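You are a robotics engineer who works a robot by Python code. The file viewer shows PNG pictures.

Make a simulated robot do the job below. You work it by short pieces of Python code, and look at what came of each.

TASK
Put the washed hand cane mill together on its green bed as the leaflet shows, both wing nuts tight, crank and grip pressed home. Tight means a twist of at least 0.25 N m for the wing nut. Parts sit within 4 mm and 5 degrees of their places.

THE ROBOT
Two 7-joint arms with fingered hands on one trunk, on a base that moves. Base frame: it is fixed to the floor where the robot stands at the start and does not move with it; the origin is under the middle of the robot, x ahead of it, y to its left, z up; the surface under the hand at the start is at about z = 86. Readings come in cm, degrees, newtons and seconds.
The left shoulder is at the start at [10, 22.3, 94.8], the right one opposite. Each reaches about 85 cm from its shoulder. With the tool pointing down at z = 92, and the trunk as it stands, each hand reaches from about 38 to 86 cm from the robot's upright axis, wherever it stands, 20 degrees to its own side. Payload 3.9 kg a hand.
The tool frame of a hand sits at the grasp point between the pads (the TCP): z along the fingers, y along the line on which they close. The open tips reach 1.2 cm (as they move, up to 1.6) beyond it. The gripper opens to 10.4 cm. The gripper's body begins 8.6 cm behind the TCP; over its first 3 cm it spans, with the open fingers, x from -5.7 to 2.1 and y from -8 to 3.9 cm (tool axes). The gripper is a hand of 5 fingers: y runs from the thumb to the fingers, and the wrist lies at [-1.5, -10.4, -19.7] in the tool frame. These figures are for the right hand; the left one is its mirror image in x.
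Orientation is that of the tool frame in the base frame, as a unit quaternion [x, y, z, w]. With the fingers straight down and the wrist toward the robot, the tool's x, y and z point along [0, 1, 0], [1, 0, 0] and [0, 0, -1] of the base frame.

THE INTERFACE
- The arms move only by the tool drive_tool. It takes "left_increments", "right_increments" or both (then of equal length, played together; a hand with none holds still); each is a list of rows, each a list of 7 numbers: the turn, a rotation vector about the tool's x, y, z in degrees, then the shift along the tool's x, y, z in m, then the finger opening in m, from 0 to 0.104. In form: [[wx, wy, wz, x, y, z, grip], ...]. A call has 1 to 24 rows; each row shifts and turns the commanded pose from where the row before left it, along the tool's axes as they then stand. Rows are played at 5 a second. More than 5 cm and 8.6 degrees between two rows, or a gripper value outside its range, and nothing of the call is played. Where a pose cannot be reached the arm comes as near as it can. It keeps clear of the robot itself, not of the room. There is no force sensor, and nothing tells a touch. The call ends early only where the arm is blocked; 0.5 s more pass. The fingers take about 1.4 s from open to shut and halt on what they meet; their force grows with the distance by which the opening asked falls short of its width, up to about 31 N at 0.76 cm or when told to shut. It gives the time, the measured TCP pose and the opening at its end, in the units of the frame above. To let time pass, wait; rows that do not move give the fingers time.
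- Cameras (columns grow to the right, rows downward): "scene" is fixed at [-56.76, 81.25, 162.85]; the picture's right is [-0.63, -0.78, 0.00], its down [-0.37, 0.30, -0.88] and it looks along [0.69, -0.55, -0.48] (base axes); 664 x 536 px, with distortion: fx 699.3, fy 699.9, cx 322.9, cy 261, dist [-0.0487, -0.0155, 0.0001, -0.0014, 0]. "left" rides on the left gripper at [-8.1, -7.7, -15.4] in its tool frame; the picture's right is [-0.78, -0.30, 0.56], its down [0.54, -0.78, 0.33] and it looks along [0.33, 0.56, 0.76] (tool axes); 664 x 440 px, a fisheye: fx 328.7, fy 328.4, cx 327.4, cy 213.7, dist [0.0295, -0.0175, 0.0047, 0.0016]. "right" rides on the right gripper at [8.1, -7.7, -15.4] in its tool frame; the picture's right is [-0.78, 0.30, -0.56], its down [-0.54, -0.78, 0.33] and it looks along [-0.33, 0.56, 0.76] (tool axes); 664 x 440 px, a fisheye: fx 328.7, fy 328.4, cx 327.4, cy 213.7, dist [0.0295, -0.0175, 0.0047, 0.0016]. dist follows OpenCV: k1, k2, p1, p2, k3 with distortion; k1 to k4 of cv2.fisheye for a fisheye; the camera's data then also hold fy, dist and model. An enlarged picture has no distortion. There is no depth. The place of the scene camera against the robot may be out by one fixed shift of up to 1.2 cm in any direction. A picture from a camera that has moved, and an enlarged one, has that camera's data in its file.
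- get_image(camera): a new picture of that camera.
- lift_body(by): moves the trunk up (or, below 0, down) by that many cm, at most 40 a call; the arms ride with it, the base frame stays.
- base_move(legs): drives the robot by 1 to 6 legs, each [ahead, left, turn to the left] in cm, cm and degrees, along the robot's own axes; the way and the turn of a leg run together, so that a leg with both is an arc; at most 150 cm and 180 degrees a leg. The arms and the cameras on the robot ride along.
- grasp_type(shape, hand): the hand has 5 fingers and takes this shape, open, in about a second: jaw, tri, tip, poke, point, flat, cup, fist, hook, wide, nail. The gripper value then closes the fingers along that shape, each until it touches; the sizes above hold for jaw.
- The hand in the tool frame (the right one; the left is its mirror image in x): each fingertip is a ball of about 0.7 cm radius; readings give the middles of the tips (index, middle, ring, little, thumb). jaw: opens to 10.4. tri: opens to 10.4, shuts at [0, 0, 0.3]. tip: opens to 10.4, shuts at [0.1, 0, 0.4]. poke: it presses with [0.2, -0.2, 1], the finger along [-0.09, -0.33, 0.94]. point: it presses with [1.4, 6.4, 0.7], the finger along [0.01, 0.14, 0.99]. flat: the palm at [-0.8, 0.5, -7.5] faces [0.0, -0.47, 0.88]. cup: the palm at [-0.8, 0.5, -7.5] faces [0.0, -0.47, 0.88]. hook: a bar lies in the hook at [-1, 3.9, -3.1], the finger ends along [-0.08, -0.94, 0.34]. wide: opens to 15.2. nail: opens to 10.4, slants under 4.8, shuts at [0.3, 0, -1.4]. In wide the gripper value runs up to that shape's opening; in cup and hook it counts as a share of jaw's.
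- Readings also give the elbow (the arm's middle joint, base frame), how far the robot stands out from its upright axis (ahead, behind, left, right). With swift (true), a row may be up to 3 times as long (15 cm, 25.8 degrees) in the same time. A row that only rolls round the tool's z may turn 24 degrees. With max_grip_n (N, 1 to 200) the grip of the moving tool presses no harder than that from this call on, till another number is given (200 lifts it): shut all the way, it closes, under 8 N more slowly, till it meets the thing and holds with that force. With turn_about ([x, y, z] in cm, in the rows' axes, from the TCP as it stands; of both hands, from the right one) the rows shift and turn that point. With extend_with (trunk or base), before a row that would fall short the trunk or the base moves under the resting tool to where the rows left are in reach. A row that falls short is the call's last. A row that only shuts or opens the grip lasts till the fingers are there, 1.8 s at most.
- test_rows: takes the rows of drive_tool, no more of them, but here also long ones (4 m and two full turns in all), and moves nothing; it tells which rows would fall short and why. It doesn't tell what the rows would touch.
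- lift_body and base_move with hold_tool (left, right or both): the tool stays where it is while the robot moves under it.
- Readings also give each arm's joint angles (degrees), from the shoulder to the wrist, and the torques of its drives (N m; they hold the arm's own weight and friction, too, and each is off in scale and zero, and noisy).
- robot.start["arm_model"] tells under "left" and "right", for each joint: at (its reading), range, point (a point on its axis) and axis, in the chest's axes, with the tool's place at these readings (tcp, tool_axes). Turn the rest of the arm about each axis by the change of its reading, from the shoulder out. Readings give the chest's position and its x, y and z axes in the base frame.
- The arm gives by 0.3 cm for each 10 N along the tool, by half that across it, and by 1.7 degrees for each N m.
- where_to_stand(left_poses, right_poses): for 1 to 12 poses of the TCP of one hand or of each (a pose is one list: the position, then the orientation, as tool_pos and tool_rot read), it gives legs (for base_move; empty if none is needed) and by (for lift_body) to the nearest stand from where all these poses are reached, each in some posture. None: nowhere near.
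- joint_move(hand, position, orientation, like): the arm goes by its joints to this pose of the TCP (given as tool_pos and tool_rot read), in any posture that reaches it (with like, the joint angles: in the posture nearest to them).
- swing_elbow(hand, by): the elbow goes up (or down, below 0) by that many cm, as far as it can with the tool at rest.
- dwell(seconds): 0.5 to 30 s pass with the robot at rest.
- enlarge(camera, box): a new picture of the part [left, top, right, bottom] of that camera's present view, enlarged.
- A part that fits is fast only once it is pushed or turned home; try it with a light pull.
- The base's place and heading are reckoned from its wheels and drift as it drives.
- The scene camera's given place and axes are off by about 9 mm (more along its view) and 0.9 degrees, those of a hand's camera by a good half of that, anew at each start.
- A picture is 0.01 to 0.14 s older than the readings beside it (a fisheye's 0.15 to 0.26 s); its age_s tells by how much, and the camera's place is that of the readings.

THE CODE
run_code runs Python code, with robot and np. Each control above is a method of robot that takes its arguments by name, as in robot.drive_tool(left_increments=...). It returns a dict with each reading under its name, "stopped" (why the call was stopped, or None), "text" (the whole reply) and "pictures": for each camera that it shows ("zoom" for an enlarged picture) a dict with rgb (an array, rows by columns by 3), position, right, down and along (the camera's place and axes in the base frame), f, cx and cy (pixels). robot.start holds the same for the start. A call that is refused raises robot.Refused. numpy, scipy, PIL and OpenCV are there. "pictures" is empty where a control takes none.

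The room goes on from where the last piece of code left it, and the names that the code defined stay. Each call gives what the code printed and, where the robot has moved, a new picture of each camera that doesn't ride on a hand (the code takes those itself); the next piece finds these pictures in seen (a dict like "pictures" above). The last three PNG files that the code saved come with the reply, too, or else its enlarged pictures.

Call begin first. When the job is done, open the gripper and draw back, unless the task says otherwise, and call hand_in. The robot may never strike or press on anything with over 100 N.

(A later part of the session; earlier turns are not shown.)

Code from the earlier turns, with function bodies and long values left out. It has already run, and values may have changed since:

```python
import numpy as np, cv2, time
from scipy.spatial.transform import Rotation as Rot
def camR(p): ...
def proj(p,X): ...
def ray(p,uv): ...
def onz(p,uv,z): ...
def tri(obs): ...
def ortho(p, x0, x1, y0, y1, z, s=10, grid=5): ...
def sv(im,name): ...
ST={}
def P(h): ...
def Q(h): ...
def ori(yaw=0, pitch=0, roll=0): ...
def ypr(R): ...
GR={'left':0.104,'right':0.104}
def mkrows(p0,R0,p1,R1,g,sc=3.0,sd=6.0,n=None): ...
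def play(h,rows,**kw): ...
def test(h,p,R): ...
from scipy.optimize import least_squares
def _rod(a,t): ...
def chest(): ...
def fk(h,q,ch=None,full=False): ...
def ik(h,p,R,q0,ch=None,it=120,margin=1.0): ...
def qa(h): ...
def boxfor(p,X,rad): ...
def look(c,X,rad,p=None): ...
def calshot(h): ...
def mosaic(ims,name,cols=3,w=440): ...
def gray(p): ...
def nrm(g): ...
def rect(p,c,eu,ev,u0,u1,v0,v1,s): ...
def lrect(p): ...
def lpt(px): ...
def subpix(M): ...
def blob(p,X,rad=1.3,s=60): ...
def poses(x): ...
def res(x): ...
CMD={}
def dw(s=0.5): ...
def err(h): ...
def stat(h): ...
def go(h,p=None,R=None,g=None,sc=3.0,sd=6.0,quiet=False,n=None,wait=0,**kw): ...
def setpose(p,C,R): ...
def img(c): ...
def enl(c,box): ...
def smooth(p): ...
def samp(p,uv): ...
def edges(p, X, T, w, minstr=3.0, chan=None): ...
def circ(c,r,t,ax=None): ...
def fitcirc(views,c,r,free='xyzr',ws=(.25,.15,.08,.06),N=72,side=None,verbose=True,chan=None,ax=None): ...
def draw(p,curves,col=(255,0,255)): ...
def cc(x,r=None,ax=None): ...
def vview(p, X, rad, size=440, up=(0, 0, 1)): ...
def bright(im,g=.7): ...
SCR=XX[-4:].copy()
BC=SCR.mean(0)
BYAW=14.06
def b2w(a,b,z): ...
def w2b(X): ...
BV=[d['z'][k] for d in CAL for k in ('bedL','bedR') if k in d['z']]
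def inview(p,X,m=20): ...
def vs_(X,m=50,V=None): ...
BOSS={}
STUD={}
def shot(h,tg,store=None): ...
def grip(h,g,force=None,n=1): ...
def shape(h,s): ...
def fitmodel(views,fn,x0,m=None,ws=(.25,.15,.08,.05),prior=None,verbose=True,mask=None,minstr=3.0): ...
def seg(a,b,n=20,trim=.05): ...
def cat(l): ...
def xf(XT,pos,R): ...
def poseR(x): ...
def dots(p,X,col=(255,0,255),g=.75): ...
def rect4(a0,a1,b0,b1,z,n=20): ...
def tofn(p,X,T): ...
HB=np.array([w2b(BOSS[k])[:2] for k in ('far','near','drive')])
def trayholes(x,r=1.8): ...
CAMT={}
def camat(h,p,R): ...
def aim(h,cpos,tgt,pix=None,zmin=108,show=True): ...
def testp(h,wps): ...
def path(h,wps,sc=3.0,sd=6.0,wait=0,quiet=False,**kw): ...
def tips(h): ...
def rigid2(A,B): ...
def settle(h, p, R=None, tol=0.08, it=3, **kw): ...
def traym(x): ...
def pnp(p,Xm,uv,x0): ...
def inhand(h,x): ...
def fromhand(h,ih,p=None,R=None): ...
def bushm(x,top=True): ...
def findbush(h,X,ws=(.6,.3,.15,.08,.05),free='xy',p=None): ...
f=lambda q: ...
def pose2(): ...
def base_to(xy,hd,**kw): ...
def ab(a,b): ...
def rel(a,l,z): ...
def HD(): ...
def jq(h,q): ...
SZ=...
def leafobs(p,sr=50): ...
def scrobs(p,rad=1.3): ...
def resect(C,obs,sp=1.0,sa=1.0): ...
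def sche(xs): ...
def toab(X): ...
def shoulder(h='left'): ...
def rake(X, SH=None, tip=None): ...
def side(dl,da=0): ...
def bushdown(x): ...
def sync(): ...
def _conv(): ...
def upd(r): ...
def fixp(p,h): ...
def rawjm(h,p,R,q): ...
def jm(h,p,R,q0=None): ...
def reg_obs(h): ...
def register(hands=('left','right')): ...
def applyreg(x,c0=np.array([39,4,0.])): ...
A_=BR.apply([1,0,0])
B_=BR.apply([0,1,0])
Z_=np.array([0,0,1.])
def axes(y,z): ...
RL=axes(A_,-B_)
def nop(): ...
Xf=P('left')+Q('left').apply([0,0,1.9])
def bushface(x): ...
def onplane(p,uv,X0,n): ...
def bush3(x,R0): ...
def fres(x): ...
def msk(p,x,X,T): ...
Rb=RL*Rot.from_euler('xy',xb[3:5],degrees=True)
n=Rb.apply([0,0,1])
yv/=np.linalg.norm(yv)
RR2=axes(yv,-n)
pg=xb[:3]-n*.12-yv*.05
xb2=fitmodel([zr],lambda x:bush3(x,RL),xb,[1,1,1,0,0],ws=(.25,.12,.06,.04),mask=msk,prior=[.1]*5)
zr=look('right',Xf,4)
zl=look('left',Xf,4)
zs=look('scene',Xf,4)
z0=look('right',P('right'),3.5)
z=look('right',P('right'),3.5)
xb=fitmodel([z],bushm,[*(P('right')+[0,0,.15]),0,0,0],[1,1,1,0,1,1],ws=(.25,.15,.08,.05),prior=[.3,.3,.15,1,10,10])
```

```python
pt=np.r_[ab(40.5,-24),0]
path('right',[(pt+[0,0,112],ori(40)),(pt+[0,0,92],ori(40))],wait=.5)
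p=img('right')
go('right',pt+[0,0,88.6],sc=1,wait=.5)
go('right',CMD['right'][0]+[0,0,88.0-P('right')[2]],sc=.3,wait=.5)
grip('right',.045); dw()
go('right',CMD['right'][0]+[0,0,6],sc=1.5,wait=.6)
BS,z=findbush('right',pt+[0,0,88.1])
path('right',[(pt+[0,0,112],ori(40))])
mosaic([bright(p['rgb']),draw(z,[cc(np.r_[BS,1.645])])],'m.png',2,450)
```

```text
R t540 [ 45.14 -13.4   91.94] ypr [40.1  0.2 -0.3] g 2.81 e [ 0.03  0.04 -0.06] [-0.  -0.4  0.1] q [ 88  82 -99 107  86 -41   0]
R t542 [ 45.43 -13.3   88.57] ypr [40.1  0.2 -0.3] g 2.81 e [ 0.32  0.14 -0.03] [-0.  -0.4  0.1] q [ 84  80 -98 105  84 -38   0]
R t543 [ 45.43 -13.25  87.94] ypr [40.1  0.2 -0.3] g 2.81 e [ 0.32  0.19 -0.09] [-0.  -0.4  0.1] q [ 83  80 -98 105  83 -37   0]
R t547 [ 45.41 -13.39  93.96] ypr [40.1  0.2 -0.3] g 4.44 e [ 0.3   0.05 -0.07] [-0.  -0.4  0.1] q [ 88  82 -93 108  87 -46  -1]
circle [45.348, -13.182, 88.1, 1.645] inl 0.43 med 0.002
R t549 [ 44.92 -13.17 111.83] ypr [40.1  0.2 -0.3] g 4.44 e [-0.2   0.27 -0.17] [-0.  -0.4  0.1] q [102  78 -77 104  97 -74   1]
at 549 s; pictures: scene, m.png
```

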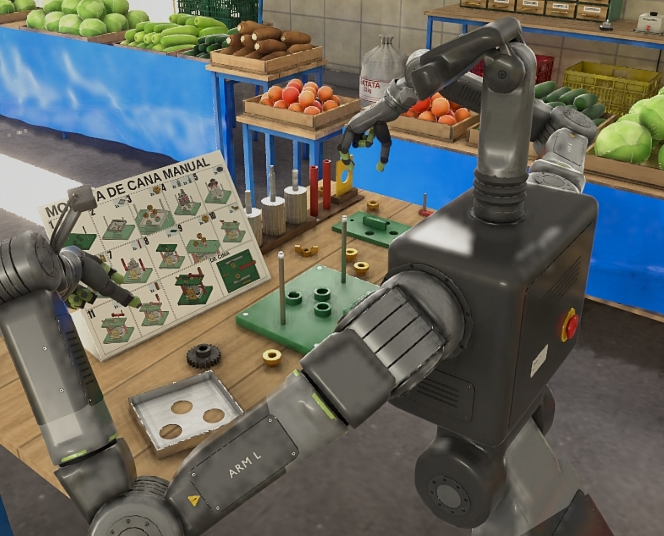

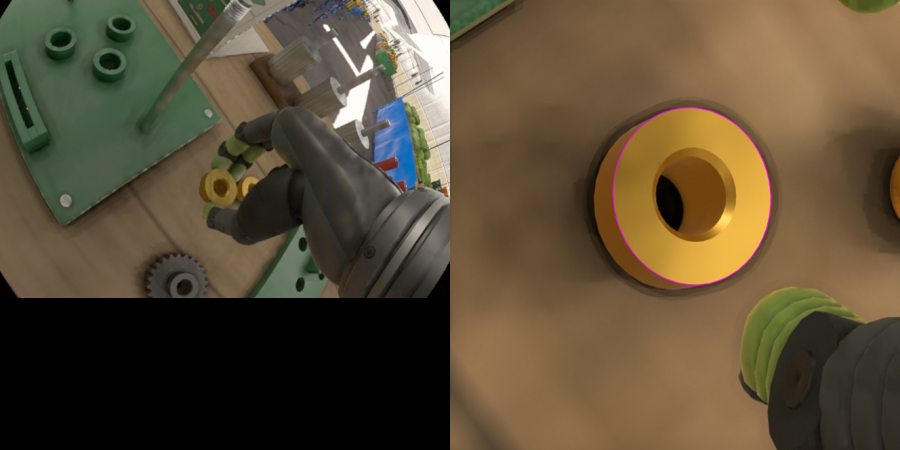

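```python
path('left',[(np.r_[ab(42,38),104],ori(-8))]); print(ST['left_elbow'])
for g,f in ((.004,200),(.002,200),(.0005,200),(0.0001,200),(0,5)):
    grip('left',.012,force=f); grip('left',g); dw(1); print(g,f,ST['left_grip_width'],np.array(ST['left_fingertips'])[[0,1,4]].tolist())
grip('left',.025,force=200); dw()
p=img('left'); z=look('left',[27.5,41.2,87],12,p)
o,th=rigid2(HB,np.array([[25.8,44.9],[24.8,37.5],[30,40.5]]))
x=fitmodel([z],traym,[*o,86.12,th%360,0,0],[1,1,0,1,0,0],ws=(.5,.3,.15,.08,.05))
# studs: fit the axis from silhouettes in the stored views
def studfit(c0,views):
    x=np.r_[c0,.5]
    for w in (.5,.25,.12,.06):
        D=[]
        for p in views:
            d=x[:2]-p['position'][:2]; L_=np.linalg.norm(d)
            if L_<8: continue
            e=np.array([-d[1],d[0]])/L_
            for sg in (-1,1):
                X,T=seg(np.r_[x[:2]+sg*x[2]*e,97],np.r_[x[:2]+sg*x[2]*e,102.5],12)
                ee,n,ok,ppc=edges(p,X,T,min(w,.4))
                if ok.sum()>3: D.append((p,sg*e,X[ok,2],ee[ok],n[ok],ppc[ok]))
        f=lambda y:np.concatenate([((proj(p,np.c_[np.tile(y[:2]+y[2]*e,(len(zz),1)),zz])-ee)*n).sum(1)/ppc for p,e,zz,ee,n,ppc in D])
        s=least_squares(f,x,loss='cauchy',f_scale=w/5); x=s.x
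    print('stud',x,w2b(np.r_[x[:2],0]),'inl',(abs(s.fun)<.03).mean()); return x
zb=fixp(SZ['bed'],'scene'); kk=1
for nm,uv in (('L',[198,357]),('R',[396,222])):
    c0=onz(zb,np.array(uv,float),88.0); print(w2b(c0)); STUD[nm]=np.r_[studfit(c0[:2],BV)[:2],104]
mosaic([dots(z,traym(x)[0]),bright(draw(zb,[[STUD['L']],[STUD['R']]]))],'m.png',2,500)
```

```text
L t552 [ 31.46  47.   103.84] ypr [-8.3 -0.   0. ] g 4.48 e [-0.05 -0.06 -0.16] [ 0.   0.  -0.3] q [ 51  48 -22 117  62 -97  20]
[  0.93  61.65 104.39]
0.004 200 0.53 [[-0.86, 0.86, 0.49], [0.84, 0.94, 0.26], [0.11, -0.99, 0.29]]
0.002 200 0.02 [[-0.8, 0.16, 0.3], [0.93, 0.05, 0.26], [-0.01, 0.08, 0.0]]
0.0005 200 0.0 [[-0.84, 0.01, 0.08], [1.0, -0.57, -0.16], [-0.06, 1.18, -0.2]]
0.0001 200 0.0 [[-0.78, 0.0, 0.12], [0.99, -0.68, -0.23], [-0.11, 1.22, -0.43]]
0 5 0.0 [[-0.84, 0.28, 0.23], [1.0, -0.46, -0.2], [-0.06, 1.04, -0.26]]
fit [27.098, 40.102, 86.12, 82.339, 0.0, 0.0] inl 0.87 med 0.009
[ 0.9   9.91 88.  ]
stud [37.43 14.16  0.47] [0.85 9.99 0.  ] inl 0.9493670886075949
[  0.88 -10.19  88.  ]
stud [42.28 -5.21  0.47] [ 0.84 -9.98  0.  ] inl 0.9476309226932669
at 579 s; pictures: scene, m.png
```

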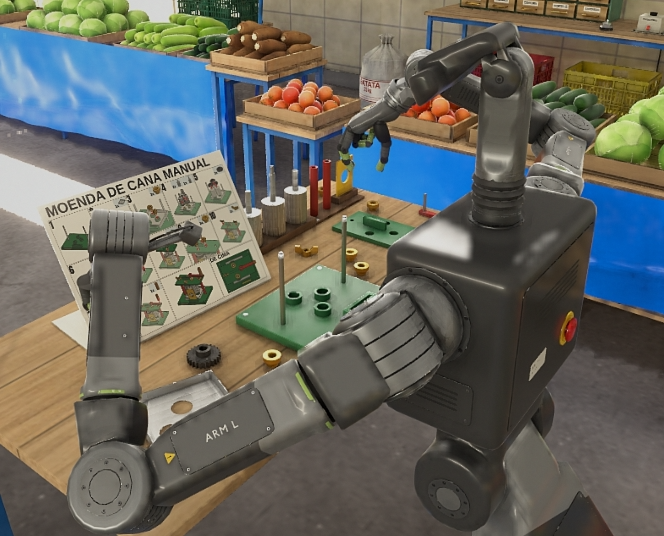

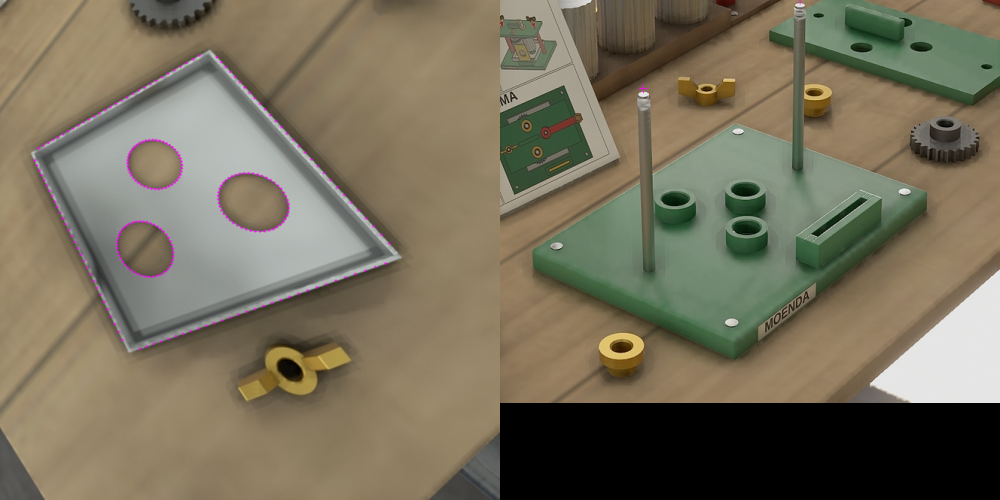

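```python
for g in (.0037,.0034,.0031,.0028,.0025):
    grip('left',.012); grip('left',g); dw(1); t=np.array(ST['left_fingertips']); print(g,ST['left_grip_width'],t[[0,1,4]].tolist(),'gap',round(t[:2,1].mean()-t[4,1]-1.45,2))
grip('left',.025); nop()
```

```text
0.0037 0.31 [[-0.77, 0.93, 0.47], [0.9, 0.96, 0.36], [0.08, -1.01, 0.33]] gap 0.51
0.0034 0.22 [[-0.88, 0.92, 0.32], [0.96, 0.92, 0.47], [-0.02, -0.99, 0.32]] gap 0.46
0.0031 0.25 [[-0.81, 0.8, 0.37], [0.78, 0.81, 0.41], [0.02, -0.88, 0.33]] gap 0.24
0.0028 0.34 [[-0.76, 0.76, 0.43], [0.94, 0.87, 0.4], [0.03, -0.97, 0.32]] gap 0.34
0.0025 0.17 [[-0.91, 0.84, 0.4], [0.85, 0.72, 0.4], [0.05, -0.9, 0.23]] gap 0.23
at 594 s; pictures: scene, n.png
```

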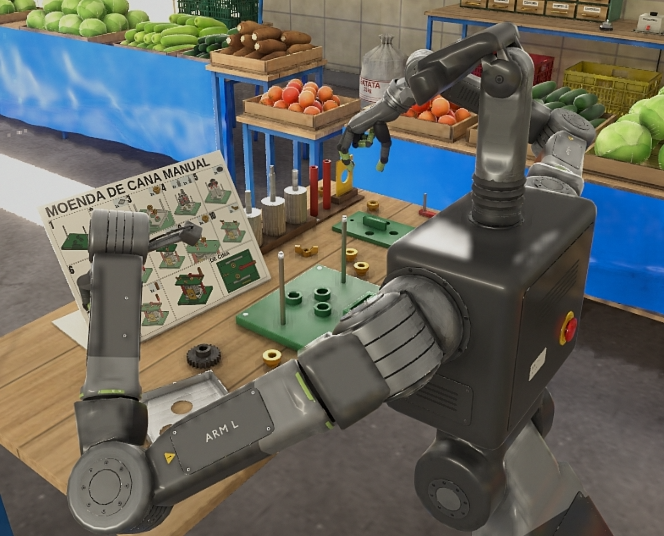

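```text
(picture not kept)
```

```python
def seetray(h,x0,m=(1,1,0,1,0,0),ws=(.8,.5,.3,.15,.08,.05),rad=12):
    p=img(h); z=look(h,x0[:3],rad,p); x=fitmodel([z],traym,x0,m,ws=ws); return x,z
TO=np.r_[x[:2],0]; TRot=Rot.from_euler('z',x[3],degrees=True)
pg=TO+TRot.apply([.84,-7.1,0]); Rg=ori(x[3]-90)
path('left',[(pg+[0,0,91],Rg)],wait=.5); print(ST['left_elbow'])
x,z=seetray('left',x)
TO=np.r_[x[:2],0]; TRot=Rot.from_euler('z',x[3],degrees=True); pg=TO+TRot.apply([.84,-7.1,0])
go('left',pg+[0,0,87.55],sc=.8,wait=.5); print(TRot.inv().apply(tips('left')-TO)[[0,1,4]], ST['left_elbow'])
grip('left',.005); grip('left',0,force=6); dw(1); print(ST['left_grip_width'],np.array(ST['left_fingertips'])[[0,1,4]].tolist())
go('left',CMD['left'][0]+[1,2,0.05],sc=.5,wait=.5); print(ST['left_grip_width'],np.array(ST['left_fingertips'])[[0,1,4]].tolist())
x1,z=seetray('left',x+[1,2,0,0,0,0])
sv(dots(z,traym(x1)[0]),'m.png')
```

```text
L t596 [34.12 39.81 90.95] ypr [-7.6 -0.3  0.2] g 2.39 e [-0.13 -0.18 -0.05] [0.3 0.2 0.1] q [ 39  39 -34 116  42 -84  25]
[ 0.95 57.63 97.86]
fit [27.059, 40.064, 86.12, 82.117, 0.0, 0.0] inl 0.50 med 0.016
L t598 [33.99 40.02 87.54] ypr [-7.6 -0.1  0.1] g 2.39 e [-0.22  0.1  -0.01] [0.1 0.1 0.1] q [ 34  39 -36 115  39 -79  24]
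[[ 0.04 -8.84 87.15]
 [ 1.85 -8.88 87.11]
 [ 0.97 -4.91 87.28]] [-0.59 56.86 96.69]
0.0 [[-0.92, 0.52, 0.4], [0.93, 0.55, 0.44], [0.07, -0.79, 0.24]]
L t603 [35.23 41.8  87.62] ypr [-7.6 -0.1  0.1] g 0.0 e [ 0.02 -0.12  0.02] [0.1 0.1 0.1] q [ 36  40 -35 111  41 -78  21]
0.0 [[-0.94, 0.49, 0.42], [0.83, 0.48, 0.48], [0.07, -0.79, 0.24]]
fit [27.987, 41.564, 86.12, 86.192, 0.0, 0.0] inl 0.46 med 0.019
at 603 s; pictures: scene, m.png
```

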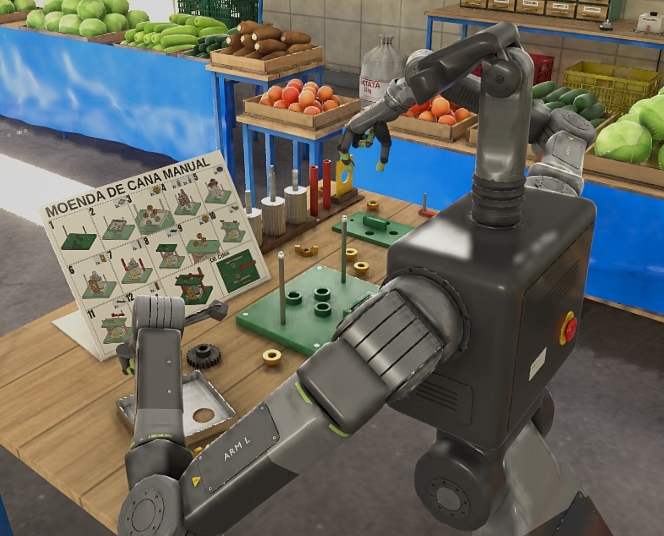

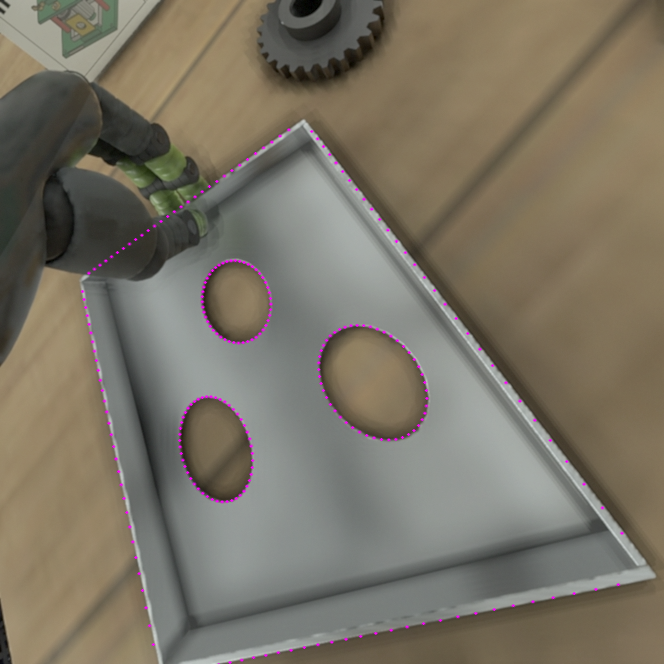

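```python
upd(robot.swing_elbow(hand='left',by=12)); print(ST['left_elbow'])
go('left',CMD['left'][0]+[3.3,3.2,0],sc=.7,wait=.5)
x,z=seetray('left',x1+[3.3,3.2,0,0,0,0]); ims=[]
def rotabout(h,c,deg,n=None,step=4,**kw):
    p0,R0=CMD[h]; n=n or max(1,int(np.ceil(abs(deg)/step))); rows=[]; pp,RP=p0,R0
    for i in range(1,n+1):
        Rz=Rot.from_euler('z',deg*i/n,degrees=True); p1=Rz.apply(p0-c)+c; R1=Rz*R0
        rows+=mkrows(pp,RP,p1,R1,GR[h],n=1); pp,RP=p1,R1
    r=play(h,rows,**kw); CMD[h]=(pp,RP)
    if r.get('stopped'): print(r['text'][:400]); CMD[h]=(P(h),Q(h))
    return r
def rotx(x,c,deg): return np.r_[Rot.from_euler('z',deg,degrees=True).apply(x[:3]-c)+c,x[3]+deg,x[4:]]
for dg in (-20,-25,-25):
    c=x[:3]+poseR(x).apply([.84,0,0]); rotabout('left',c,dg); dw(); stat('left'); print(ST['left_elbow'],np.array(ST['left_fingertips'])[[0,1,4]].tolist())
    x,z=seetray('left',rotx(x,c,dg+(6 if dg==-20 else 0)),ws=(1.2,.8,.5,.3,.15,.08,.05)); ims.append(dots(z,traym(x)[0]))
    if fitmodel.inl<.25: break
mosaic(ims,'m.png',3,450)
```

```text
[  0.86  63.1  108.98]
L t607 [38.34 45.07 87.65] ypr [-7.6 -0.1  0.1] g 0.0 e [-0.17 -0.06  0.05] [0.1 0.1 0.1] q [ 67  53 -75 102  55 -55  32]
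fit [31.102, 45.074, 86.12, 85.372, 0.0, 0.0] inl 0.33 med 0.027
L t609 [37.75 42.77 87.78] ypr [-27.8  -0.    0.2] g 0.0 e [-0.04  0.11  0.18] [ 0.2 -0.  -0.1] q [ 69  53 -77 100  72 -50   5]
[  2.45  62.89 109.88] [[-0.88, 0.58, 0.42], [0.83, 0.56, 0.41], [0.07, -0.79, 0.24]]
fit [30.861, 44.994, 86.12, 66.48, 0.0, 0.0] inl 0.28 med 0.027
L t612 [35.93 40.23 87.6 ] ypr [-52.6   0.1   0.2] g 0.0 e [0.06 0.07 0.  ] [ 0.1 -0.2  0. ] q [ 68  51 -75  96  92 -54 -29]
[  3.31  62.36 109.27] [[-0.88, 0.58, 0.42], [0.83, 0.56, 0.41], [0.07, -0.79, 0.24]]
fit [30.569, 44.971, 86.12, 41.868, 0.0, 0.0] inl 0.52 med 0.015
L t614 [33.33 38.81 87.58] ypr [-77.6  -0.1   0.2] g 0.0 e [ 0.17  0.12 -0.02] [ 0.1 -0.2  0.1] q [ 68  48 -74  91 104 -66 -57]
[  4.41  61.9  108.86] [[-0.91, 0.58, 0.52], [0.86, 0.66, 0.39], [-0.05, -0.74, 0.32]]
fit [30.672, 45.411, 86.12, 15.3, 0.0, 0.0] inl 0.47 med 0.016
at 614 s; pictures: scene, m.png
```

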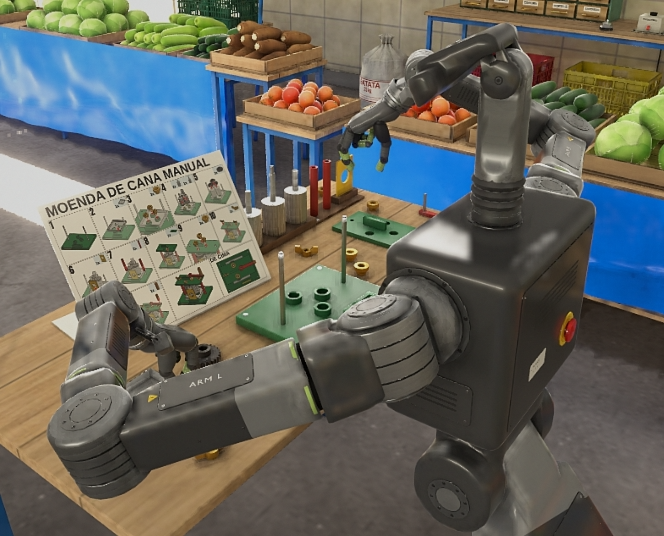

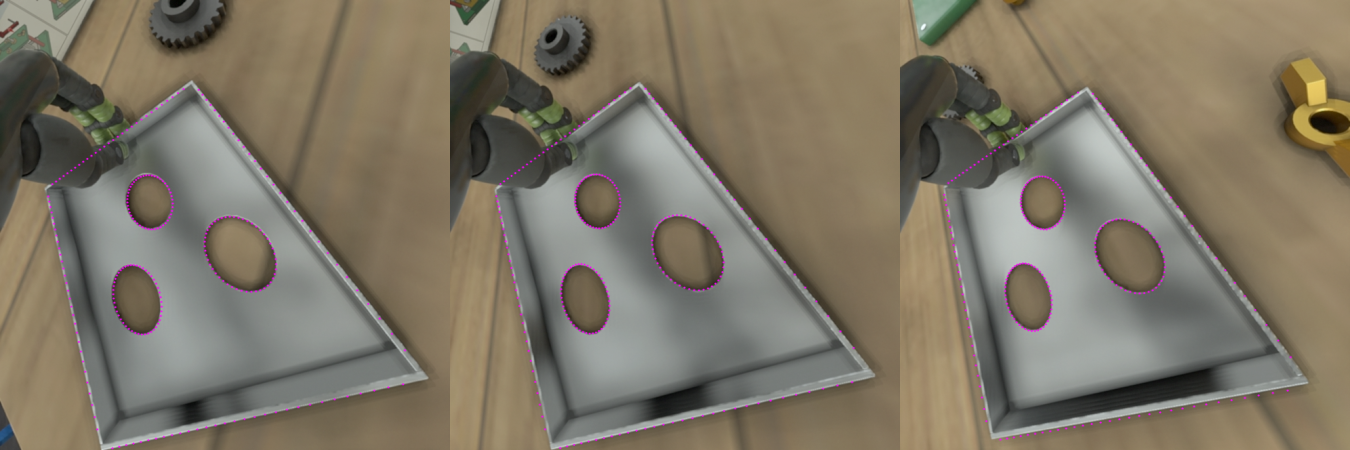

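```python
grip('left',.025); dw()
go('left',CMD['left'][0]+[0,0,6],sc=1.5,wait=.5)
x,z=seetray('left',x); XT=x.copy()
def traygr(x,dz=1.45):
    R=poseR(x); o=np.array(x[:3])
    return {'left':(o+R.apply([2.85,7.1,dz]),R*ori(-90,0,-15)),'right':(o+R.apply([2.85,-7.1,dz]),R*ori(90,0,15))}
G=traygr(x); print(G['left'][1].apply([1.5,-10.4,-19.7]),G['right'][1].apply([-1.5,-10.4,-19.7]))
xbed=np.r_[BC[:2],88.13,BYAW,0,0]
seq=[x+[0,0,8,0,0,0],x,x+[0,0,20,0,0,0],xbed+[0,0,18,0,0,0],xbed]
print(testp('left',[traygr(s)['left'] for s in seq]))
print(testp('right',[(np.r_[ab(42,15),112],ori(80,0,10))]+[traygr(s)['right'] for s in seq]))
for s in seq: print(np.round(ik('right',*traygr(s)['right'],qa('right'))[0]),np.round(ik('left',*traygr(s)['left'],qa('left'))[0]))
nop()
```

```text
L t618 [33.11 38.91 93.56] ypr [-77.7  -0.1   0.2] g 2.4 e [-0.05  0.21 -0.04] [ 0.1 -0.2 -0. ] q [ 74  49 -72  94 107 -71 -53]
fit [30.729, 45.496, 86.12, 15.279, 0.0, 0.0] inl 0.54 med 0.017
[ 3.58 11.76 18.64] [ 9.06 -8.31 18.64]
every row is in reach
right hand would fall short: row 4 (row 4: the arm would meet the other arm; short by 2.8 cm and 0.0 degrees; another posture of the arm reaches the last pose; with extend_with the robot looks for a place from which the rows are in reach)
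[ 80.  -9. -70.  42. 101. -78. -41.] [ 78.  49. -71.  63. 118. -96. -68.]
[ 73. -12. -69.  35.  97. -74. -49.] [ 68.  46. -67.  59. 112. -92. -74.]
[ 93. -11. -67.  38. 107. -85. -36.] [  94.   48.  -77.   61.  125. -104.  -61.]
[ 92.  49. -74.  72. 125. -99. -54.] [ 90.   2. -68.  60. 108. -83. -26.]
[ 69.  47. -68.  71. 113. -88. -65.] [ 71.   2. -70.  59.  96. -73. -36.]
at 618 s; pictures: scene, n.png
```

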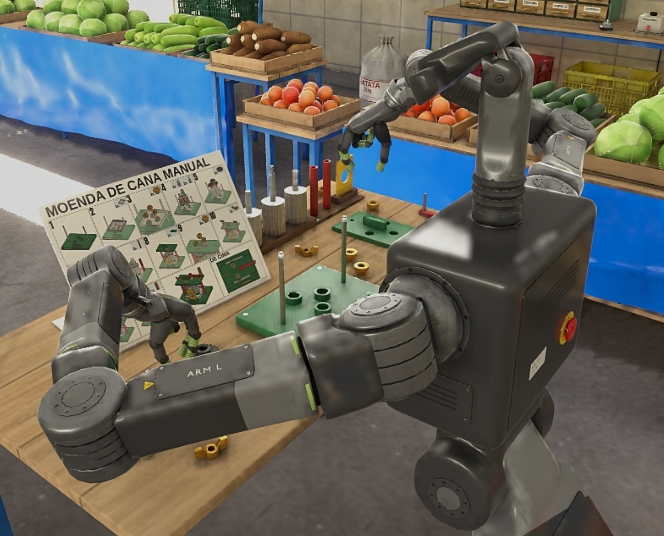

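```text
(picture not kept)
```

```python
path('left',[(np.r_[ab(40,42),106],ori(-50))])
r=base_to(ab(3,16),14)
r=upd(robot.lift_body(by=5)); sync()
path('right',[(np.r_[ab(42,-5),116],ori(55))]); path('left',[(np.r_[ab(40,38),112],ori(-10))],wait=.6)
register()
def segdist(a,b,c,d):
    t=np.linspace(0,1,30)[:,None]; A=a+(b-a)*t; B=c+(d-c)*t; return np.linalg.norm(A[:,None]-B[None],axis=2).min()
def clear(h,q=None):
    pos,Rm,pts,_=fk(h,qa(h) if q is None else q,full=True); out={}
    cam=pos+Rm@(CAMT[h][0]-1.5*CAMT[h][1][2]); fl=pos+Rm@np.array([1.5 if h=='left' else -1.5,-6.5,-14.5])
    for k,s in STUD.items():
        c,d=np.r_[s[:2],88],np.r_[s[:2],103.6]
        out[k]=[round(float(v),1) for v in (segdist(pts[3],pts[5],c,d)-5.3,segdist(pts[5],fl,c,d)-4.7,segdist(cam,fl,c,d)-2)]
    return out,'elbow z %.0f'%pts[3][2]
print(clear('right'),clear('left')); nop()
```

```text
L t619 [ 28.79  50.58 106.1 ] ypr [-50.    0.3  -0.1] g 2.4 e [0.19 0.12 0.1 ] [-0.3 -0.1  0. ] q [ 83  68 -63 101 109 -76 -32]
base [-1.25 16.19 13.88] [51.4, 37.1, 59.2, 60.5]
R t624 [ 41.74   5.52 116.02] ypr [55.  -0.1 -0. ] g 4.46 e [-0.22  0.16  0.02] [-0.1  0.   0. ] q [ 75  60 -43 122  90 -87  18]
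L t626 [ 29.25  46.68 111.88] ypr [-10.   -0.    0.2] g 2.4 e [-0.32  0.1  -0.12] [ 0.2 -0.  -0. ] q [ 64  66 -38 134  78 -88  36]
n 61
register [ 0.17 -0.    0.16] mrad 1.0270808209341442
({'L': [31.6, 26.2, 28.8], 'R': [22.6, 22.8, 25.5]}, 'elbow z 119') ({'L': [43.7, 39.6, 38.3], 'R': [60.8, 57.4, 54.5]}, 'elbow z 118')
at 627 s; pictures: scene, n.png
```

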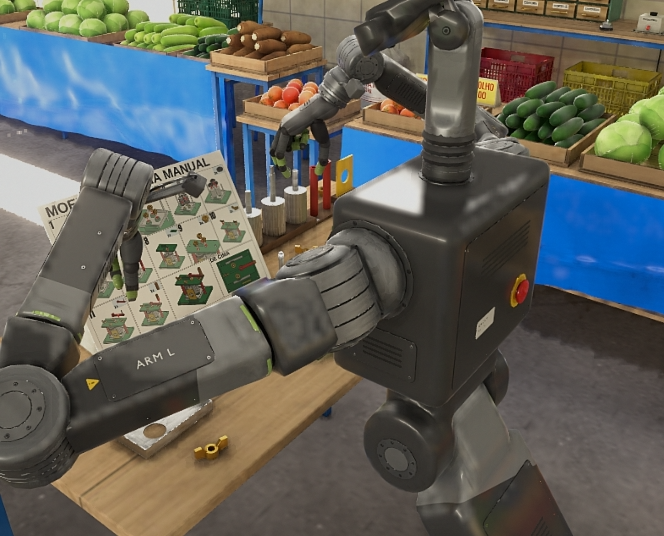

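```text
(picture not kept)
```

```python
grip('right',.025); G=traygr(XT)
path('left',[(G['left'][0]+[0,0,16],G['left'][1]),(G['left'][0]+[0,0,5],G['left'][1])])
path('right',[(np.r_[ab(43,15),113],ori(85,0,10)),(G['right'][0]+[0,0,18],G['right'][1])]); print(clear('right'))
path('right',[(G['right'][0]+[0,0,10],G['right'][1])]); print(clear('right'))
path('right',[(G['right'][0]+[0,0,5],G['right'][1])],wait=.6); print(clear('right'))
xl,zl=seetray('left',XT); xr,zr=seetray('right',XT)
mosaic([dots(zl,traym(xl)[0]),dots(zr,traym(xr)[0])],'m.png',2,500)
```

```text
L t633 [31.72 53.22 92.84] ypr [-74.7   0.  -15.1] g 2.4 e [0.11 0.13 0.27] [-0.1  0.1 -0. ] q [ 47  52 -43  83 103 -94 -61]
R t636 [ 35.36  39.59 105.39] ypr [105.1  -0.3  15.1] g 2.56 e [ 0.01  0.19 -0.18] [-0.3  0.  -0.2] q [ 74   0 -61  73  92 -83 -19]
({'L': [8.3, 21.4, 23.7], 'R': [9.9, 37.2, 39.9]}, 'elbow z 114')
R t638 [35.35 39.59 97.67] ypr [105.1  -0.3  15.1] g 2.56 e [-0.    0.19  0.1 ] [-0.3  0.  -0.2] q [ 66   1 -65  71  88 -77 -25]
({'L': [3.7, 17.4, 18.8], 'R': [7.7, 34.0, 36.8]}, 'elbow z 110')
R t640 [35.25 39.75 92.54] ypr [105.1  -0.3  15.1] g 2.56 e [-0.1   0.35 -0.03] [-0.3  0.  -0.2] q [ 62   1 -66  68  86 -74 -29]
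({'L': [0.5, 15.3, 16.5], 'R': [7.4, 32.7, 35.7]}, 'elbow z 108')
fit [30.598, 45.323, 86.12, 15.301, 0.0, 0.0] inl 0.55 med 0.013
fit [30.631, 45.345, 86.12, 15.421, 0.0, 0.0] inl 0.42 med 0.015
at 640 s; pictures: scene, m.png
```

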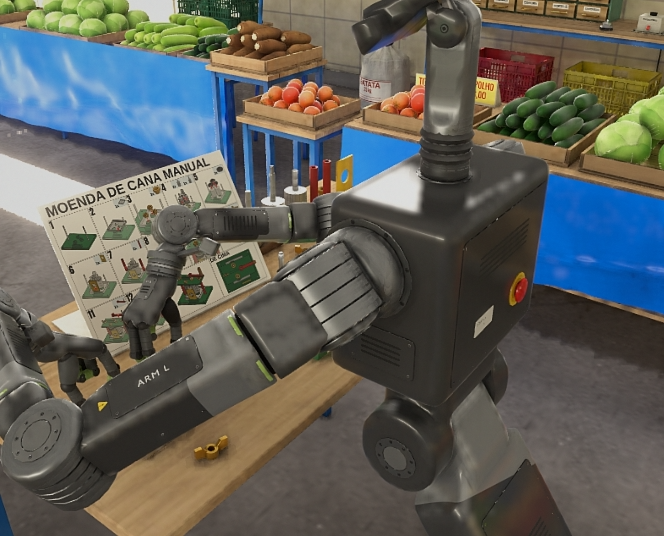

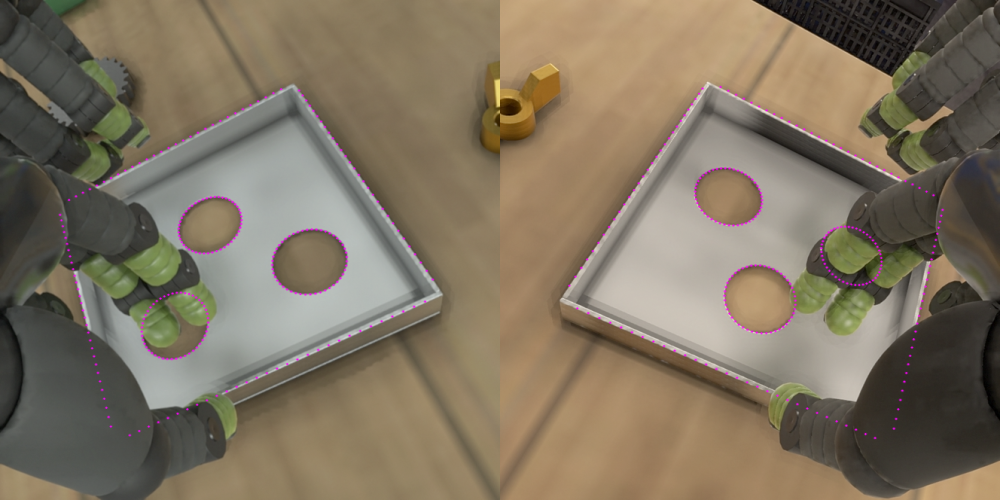

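```python
upd(robot.swing_elbow(hand='right',by=18)); print(clear('right'))
upd(robot.swing_elbow(hand='left',by=6)); print(clear('left'))
def go2(tg,sc=2.0,sd=4.0,wait=0,quiet=False,**kw):
    n=max(len(mkrows(*CMD[h],*tg[h],GR[h],sc,sd)) for h in tg)
    rows={h:mkrows(*CMD[h],*tg[h],GR[h],n=n) for h in tg}
    for i in range(0,n,24):
        r=upd(robot.drive_tool(**{h+'_increments':rows[h][i:i+24] for h in tg},**kw))
        if r.get('stopped'): print(r['text'][:500]); sync(); raise RuntimeError('stopped')
    for h in tg: CMD[h]=(np.array(tg[h][0],float),tg[h][1])
    if wait: dw(wait)
    if not quiet:
        for h in tg: stat(h)
def both(d,**kw): go2({h:(CMD[h][0]+np.asarray(d,float),CMD[h][1]) for h in ('left','right')},**kw)
XT=(xl+xr)/2; G=traygr(XT,1.5)
go2({h:(G[h][0]+[0,0,2],G[h][1]) for h in G},sc=1,wait=.5); print(clear('right'))
go2({h:(CMD[h][0]+G[h][0]-P(h),G[h][1]) for h in G},sc=.7,wait=.5); print(clear('right'))
for h in G: print(poseR(XT).inv().apply(tips(h)-XT[:3])[[0,1,4]])
def grip2(g,force=None):
    kw={} if force is None else {'max_grip_n':force}
    for h in GR: GR[h]=g
    return upd(robot.drive_tool(left_increments=[[0,0,0,0,0,0,float(g)]],right_increments=[[0,0,0,0,0,0,float(g)]],**kw))
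grip2(.005,7); grip2(0,7); dw(1)
for h in G: print(poseR(XT).inv().apply(tips(h)-XT[:3])[[0,1,4]])
both([0,0,1.5],sc=.5,wait=.5)
def seetray2(x0,ws=(.4,.25,.15,.08,.05)):
    zz=[look(h,x0[:3],11) for h in ('left','right')]
    for z in zz: fitmodel([z],traym,x0,ws=ws)
    x=fitmodel(zz,traym,x0,ws=ws); return x,zz
x,zz=seetray2(XT+[0,0,1.4,0,0,0]); dw(4); x2,zz=seetray2(x)
mosaic([dots(z,traym(x2)[0]) for z in zz],'m.png',2,500)
```

```text
({'L': [10.7, 15.4, 16.5], 'R': [20.6, 32.8, 35.7]}, 'elbow z 126')
({'L': [46.4, 42.3, 45.0], 'R': [65.9, 62.0, 64.7]}, 'elbow z 115')
L t645 [31.34 52.9  89.83] ypr [-74.8   0.2 -15.1] g 2.4 e [-0.15 -0.03  0.21] [-0.2  0.  -0.2] q [ 61  57 -73  82 116 -79 -68]
R t645 [35.24 39.45 89.66] ypr [105.1  -0.3  15.1] g 2.56 e [-0.01  0.21  0.04] [-0.3  0.  -0.3] q [  94   -3 -126   67  155  -39  -54]
({'L': [8.1, 14.2, 15.4], 'R': [18.3, 32.0, 35.0]}, 'elbow z 124')
L t647 [31.5  52.96 87.57] ypr [-74.8   0.3 -15. ] g 2.4 e [-0.13 -0.01  0.16] [-0.3 -0.1 -0.2] q [ 59  56 -73  79 115 -78 -70]
R t647 [35.22 39.17 87.6 ] ypr [105.2  -0.2  15. ] g 2.56 e [-0.03  0.14  0.02] [-0.2 -0.1 -0.2] q [  88   -2 -120   65  145  -41  -51]
({'L': [5.7, 13.4, 14.6], 'R': [15.3, 31.5, 34.5]}, 'elbow z 121')
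[[1.86 5.11 1.21]
 [3.64 5.25 0.99]
 [2.8  9.14 1.1 ]]
[[ 1.86 -5.23  1.33]
 [ 3.6  -5.18  0.9 ]
 [ 2.7  -9.29  1.18]]
[[2.12 6.68 1.26]
 [3.71 6.47 0.85]
 [2.77 8.08 1.34]]
[[ 1.92 -6.39  1.31]
 [ 3.64 -6.47  0.86]
 [ 2.81 -7.77  1.22]]
L t652 [31.51 52.94 89.03] ypr [-74.8   0.  -15.2] g 0.16 e [-0.12 -0.03  0.12] [-0.1  0.2 -0.2] q [ 62  57 -75  81 116 -78 -69]
R t652 [35.26 39.23 89.04] ypr [105.2  -0.2  15. ] g 0.02 e [ 0.01  0.2  -0.04] [-0.2 -0.1 -0.2] q [  88    0 -116   67  140  -42  -46]
fit [30.793, 45.315, 87.189, 15.891, -2.437, -0.631] inl 0.39 med 0.014
fit [30.843, 45.268, 87.288, 15.988, -1.806, -1.147] inl 0.39 med 0.009
fit [30.795, 45.324, 87.19, 15.833, -2.091, -0.65] inl 0.34 med 0.016
fit [30.86, 45.317, 87.1, 15.871, -3.999, -0.793] inl 0.39 med 0.015
fit [30.948, 45.323, 87.311, 16.404, -3.16, -2.612] inl 0.40 med 0.011
fit [30.874, 45.348, 87.129, 15.756, -3.731, -0.673] inl 0.35 med 0.016
at 656 s; pictures: scene, m.png
```

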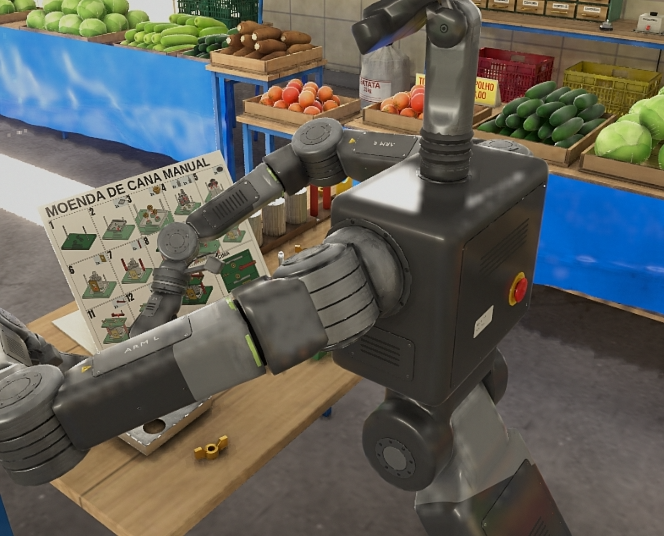

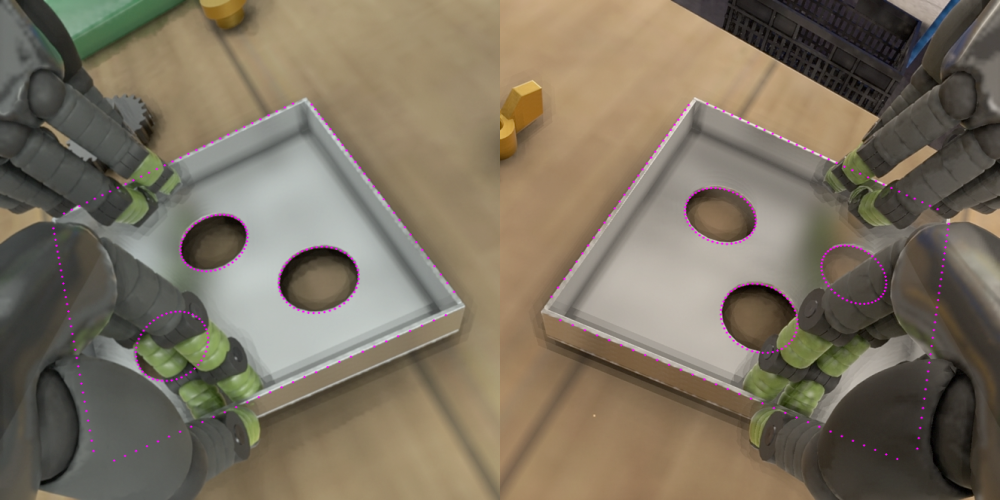

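```python
def seetray2(x0,ws=(.4,.25,.15,.08,.05)):
    zz=[look(h,x0[:3],11) for h in ('left','right')]
    x=fitmodel(zz,traym,x0,ws=ws); return x,zz
both([0,0,1.0],sc=.5,wait=.5,quiet=True); x2,zz=seetray2(x2+[0,0,1,0,0,0])
for i in range(2):
    dw(4); x2,zz=seetray2(x2); print([np.array(ST[h+'_fingertips'])[[0,1,4]].tolist() for h in G])
nop()
```

```text
fit [31.054, 45.372, 88.214, 15.835, -3.633, -0.348] inl 0.29 med 0.020
fit [31.041, 45.403, 88.212, 15.708, -4.21, -0.187] inl 0.29 med 0.019
[[[-0.76, 0.6, 0.41], [0.9, 0.74, 0.35], [0.08, -0.78, 0.22]], [[0.82, 0.73, 0.39], [-0.88, 0.71, 0.26], [-0.13, -0.6, 0.34]]]
fit [31.061, 45.412, 88.231, 15.967, -3.583, -0.179] inl 0.29 med 0.020
[[[-0.76, 0.6, 0.41], [0.9, 0.74, 0.35], [0.08, -0.78, 0.22]], [[0.85, 0.72, 0.29], [-0.94, 0.73, 0.24], [0.05, -0.67, 0.22]]]
at 665 s; pictures: scene, n.png
```

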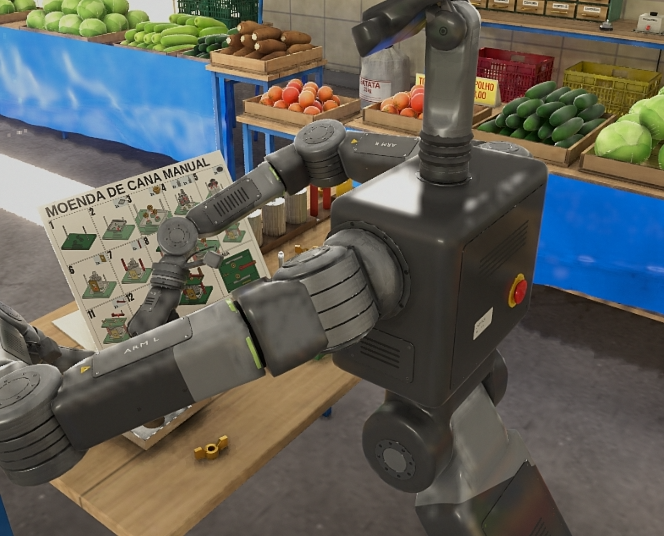

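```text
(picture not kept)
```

```python
def carry2(x,xn,**kw):
    D=poseR(xn)*poseR(x).inv()
    go2({h:(D.apply(CMD[h][0]-x[:3])+xn[:3],D*CMD[h][1]) for h in ('left','right')},**kw); return np.array(xn,float)
x=x2.copy(); x[4]=-3.8
x=carry2(x,np.r_[x[:2],94,14.06,0,0],sc=1.5,quiet=True)
x=carry2(x,np.r_[x[:2],107,14.06,0,0],sc=2.5); print(clear('right'))
x=carry2(x,np.r_[BC[:2],107,14.06,0,0],sc=2,wait=.5); print(clear('right'),clear('left'))
x,zz=seetray2(x,ws=(.6,.4,.25,.15,.08,.05))
mosaic([dots(z,traym(x)[0]) for z in zz],'m.png',2,500)
```

```text
L t668 [ 31.74  53.04 108.78] ypr [-76.3  -0.4 -18.7] g 0.15 e [-0.25  0.08  0.26] [0.3 0.  0.3] q [ 82  57 -69  83 125 -99 -51]
R t668 [ 35.    39.03 108.77] ypr [103.4   0.2  18.8] g 0.2 e [-0.15  0.11  0.1 ] [ 0. -0. -0.] q [101   6 -98  72 136 -60 -28]
({'L': [19.2, 23.0, 25.6], 'R': [21.0, 38.3, 41.2]}, 'elbow z 129')
L t674 [ 40.04  11.85 108.82] ypr [-76.3  -0.4 -18.7] g 0.08 e [0.09 0.03 0.3 ] [0.3 0.  0.3] q [ 88   6 -77  76 112 -72 -16]
R t674 [ 43.37  -2.36 108.82] ypr [103.5   0.3  19. ] g 0.03 e [ 0.25 -0.13  0.15] [0.1 0.2 0.1] q [ 104   62 -100   89  137  -88  -57]
({'L': [32.4, 26.6, 29.3], 'R': [20.5, 15.8, 18.5]}, 'elbow z 126') ({'L': [21.2, 15.8, 18.5], 'R': [32.0, 26.2, 28.9]}, 'elbow z 122')
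fit [39.087, 4.051, 107.0, 12.975, -3.103, -0.908] inl 0.21 med 0.025
at 674 s; pictures: scene, m.png
```

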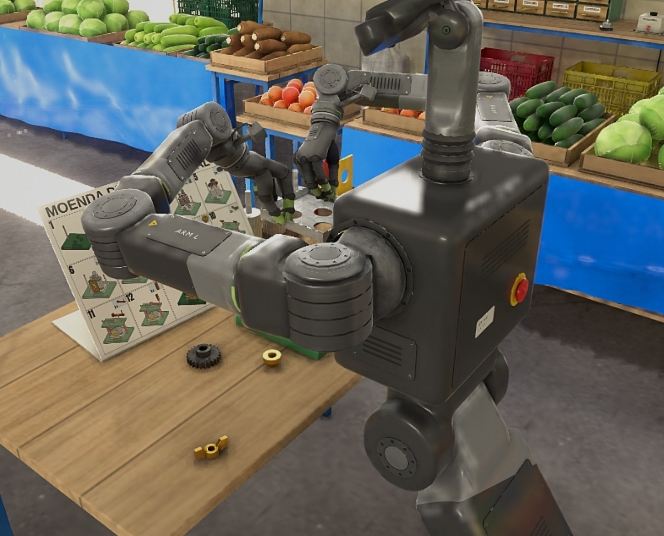

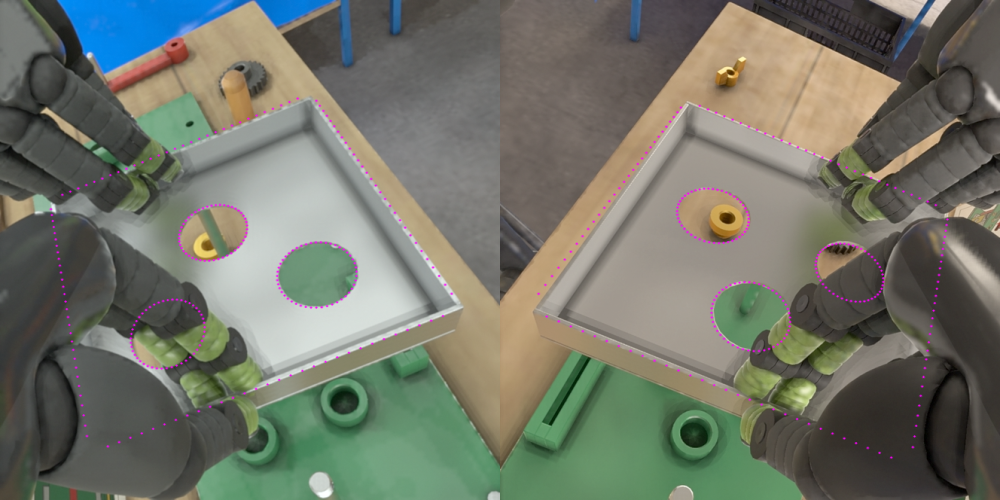

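```python
for z in zz: fitmodel([z],traym,[39.1,4.1,107,14,-1.5,0],ws=(.3,.2,.12,.08,.05))
both([0,0,-8],sc=1.2,wait=.5); print(clear('right'),clear('left'))
for h in G: print(np.round([w2b(t) for t in tips(h)[[0,1,4]]],1).tolist())
both([0,0,-6],sc=1.0,wait=.5); print(clear('right'),clear('left'))
pl=img('left'); pr=img('right')
x0=np.array([39.1,4.1,93,14,-1.5,0]); zz=[look(h,x0[:3],13) for h in ('left','right')]
xs_=[fitmodel([z],traym,x0,ws=(.4,.3,.2,.12,.08,.05)) for z in zz]
mosaic([dots(z,np.vstack([traym(x)[0]]+[cc(np.r_[b,1.7]) for b in BOSS.values()]+[SCR])) for z,x in zip(zz,xs_)],'m.png',2,664)
```

```text
fit [39.043, 4.036, 106.974, 13.242, -3.939, 0.081] inl 0.40 med 0.012
fit [39.106, 4.301, 106.796, 13.796, -1.943, -1.336] inl 0.35 med 0.018
L t676 [ 39.83  11.66 100.72] ypr [-76.3  -0.4 -18.7] g 0.09 e [-0.12 -0.16  0.2 ] [0.3 0.  0.3] q [ 79   7 -81  77 107 -67 -20]
R t676 [ 43.35  -2.26 100.76] ypr [103.5  -0.1  18.8] g 0.02 e [ 0.23 -0.03  0.09] [-0.2 -0.1  0. ] q [  94   62 -101   90  133  -80  -63]
({'L': [27.8, 22.4, 25.1], 'R': [14.0, 8.7, 11.4]}, 'elbow z 123') ({'L': [14.1, 8.7, 11.4], 'R': [27.4, 22.1, 24.8]}, 'elbow z 117')
[[1.6, 6.4, 100.7], [3.3, 6.3, 100.1], [2.4, 7.5, 100.6]]
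[[1.7, -6.6, 100.7], [3.3, -6.7, 100.1], [2.6, -8.0, 100.6]]
L t678 [40.1  11.77 94.58] ypr [-76.3  -0.4 -18.7] g 0.09 e [ 0.15 -0.05  0.06] [0.3 0.  0.3] q [ 73   6 -84  73 105 -63 -26]
R t678 [43.31 -2.2  94.95] ypr [103.6   0.1  18.8] g 0.02 e [0.19 0.03 0.28] [-0.1 -0.1  0.1] q [  86   60 -103   87  131  -75  -68]
({'L': [25.5, 20.7, 23.4], 'R': [9.8, 4.8, 6.9]}, 'elbow z 122') ({'L': [10.0, 5.0, 7.0], 'R': [25.2, 20.4, 23.1]}, 'elbow z 114')
fit [39.174, 4.226, 92.896, 13.243, -5.092, -0.663] inl 0.35 med 0.020
fit [39.098, 4.426, 92.66, 13.529, -3.817, -1.4] inl 0.39 med 0.012
at 678 s; pictures: scene, m.png
```

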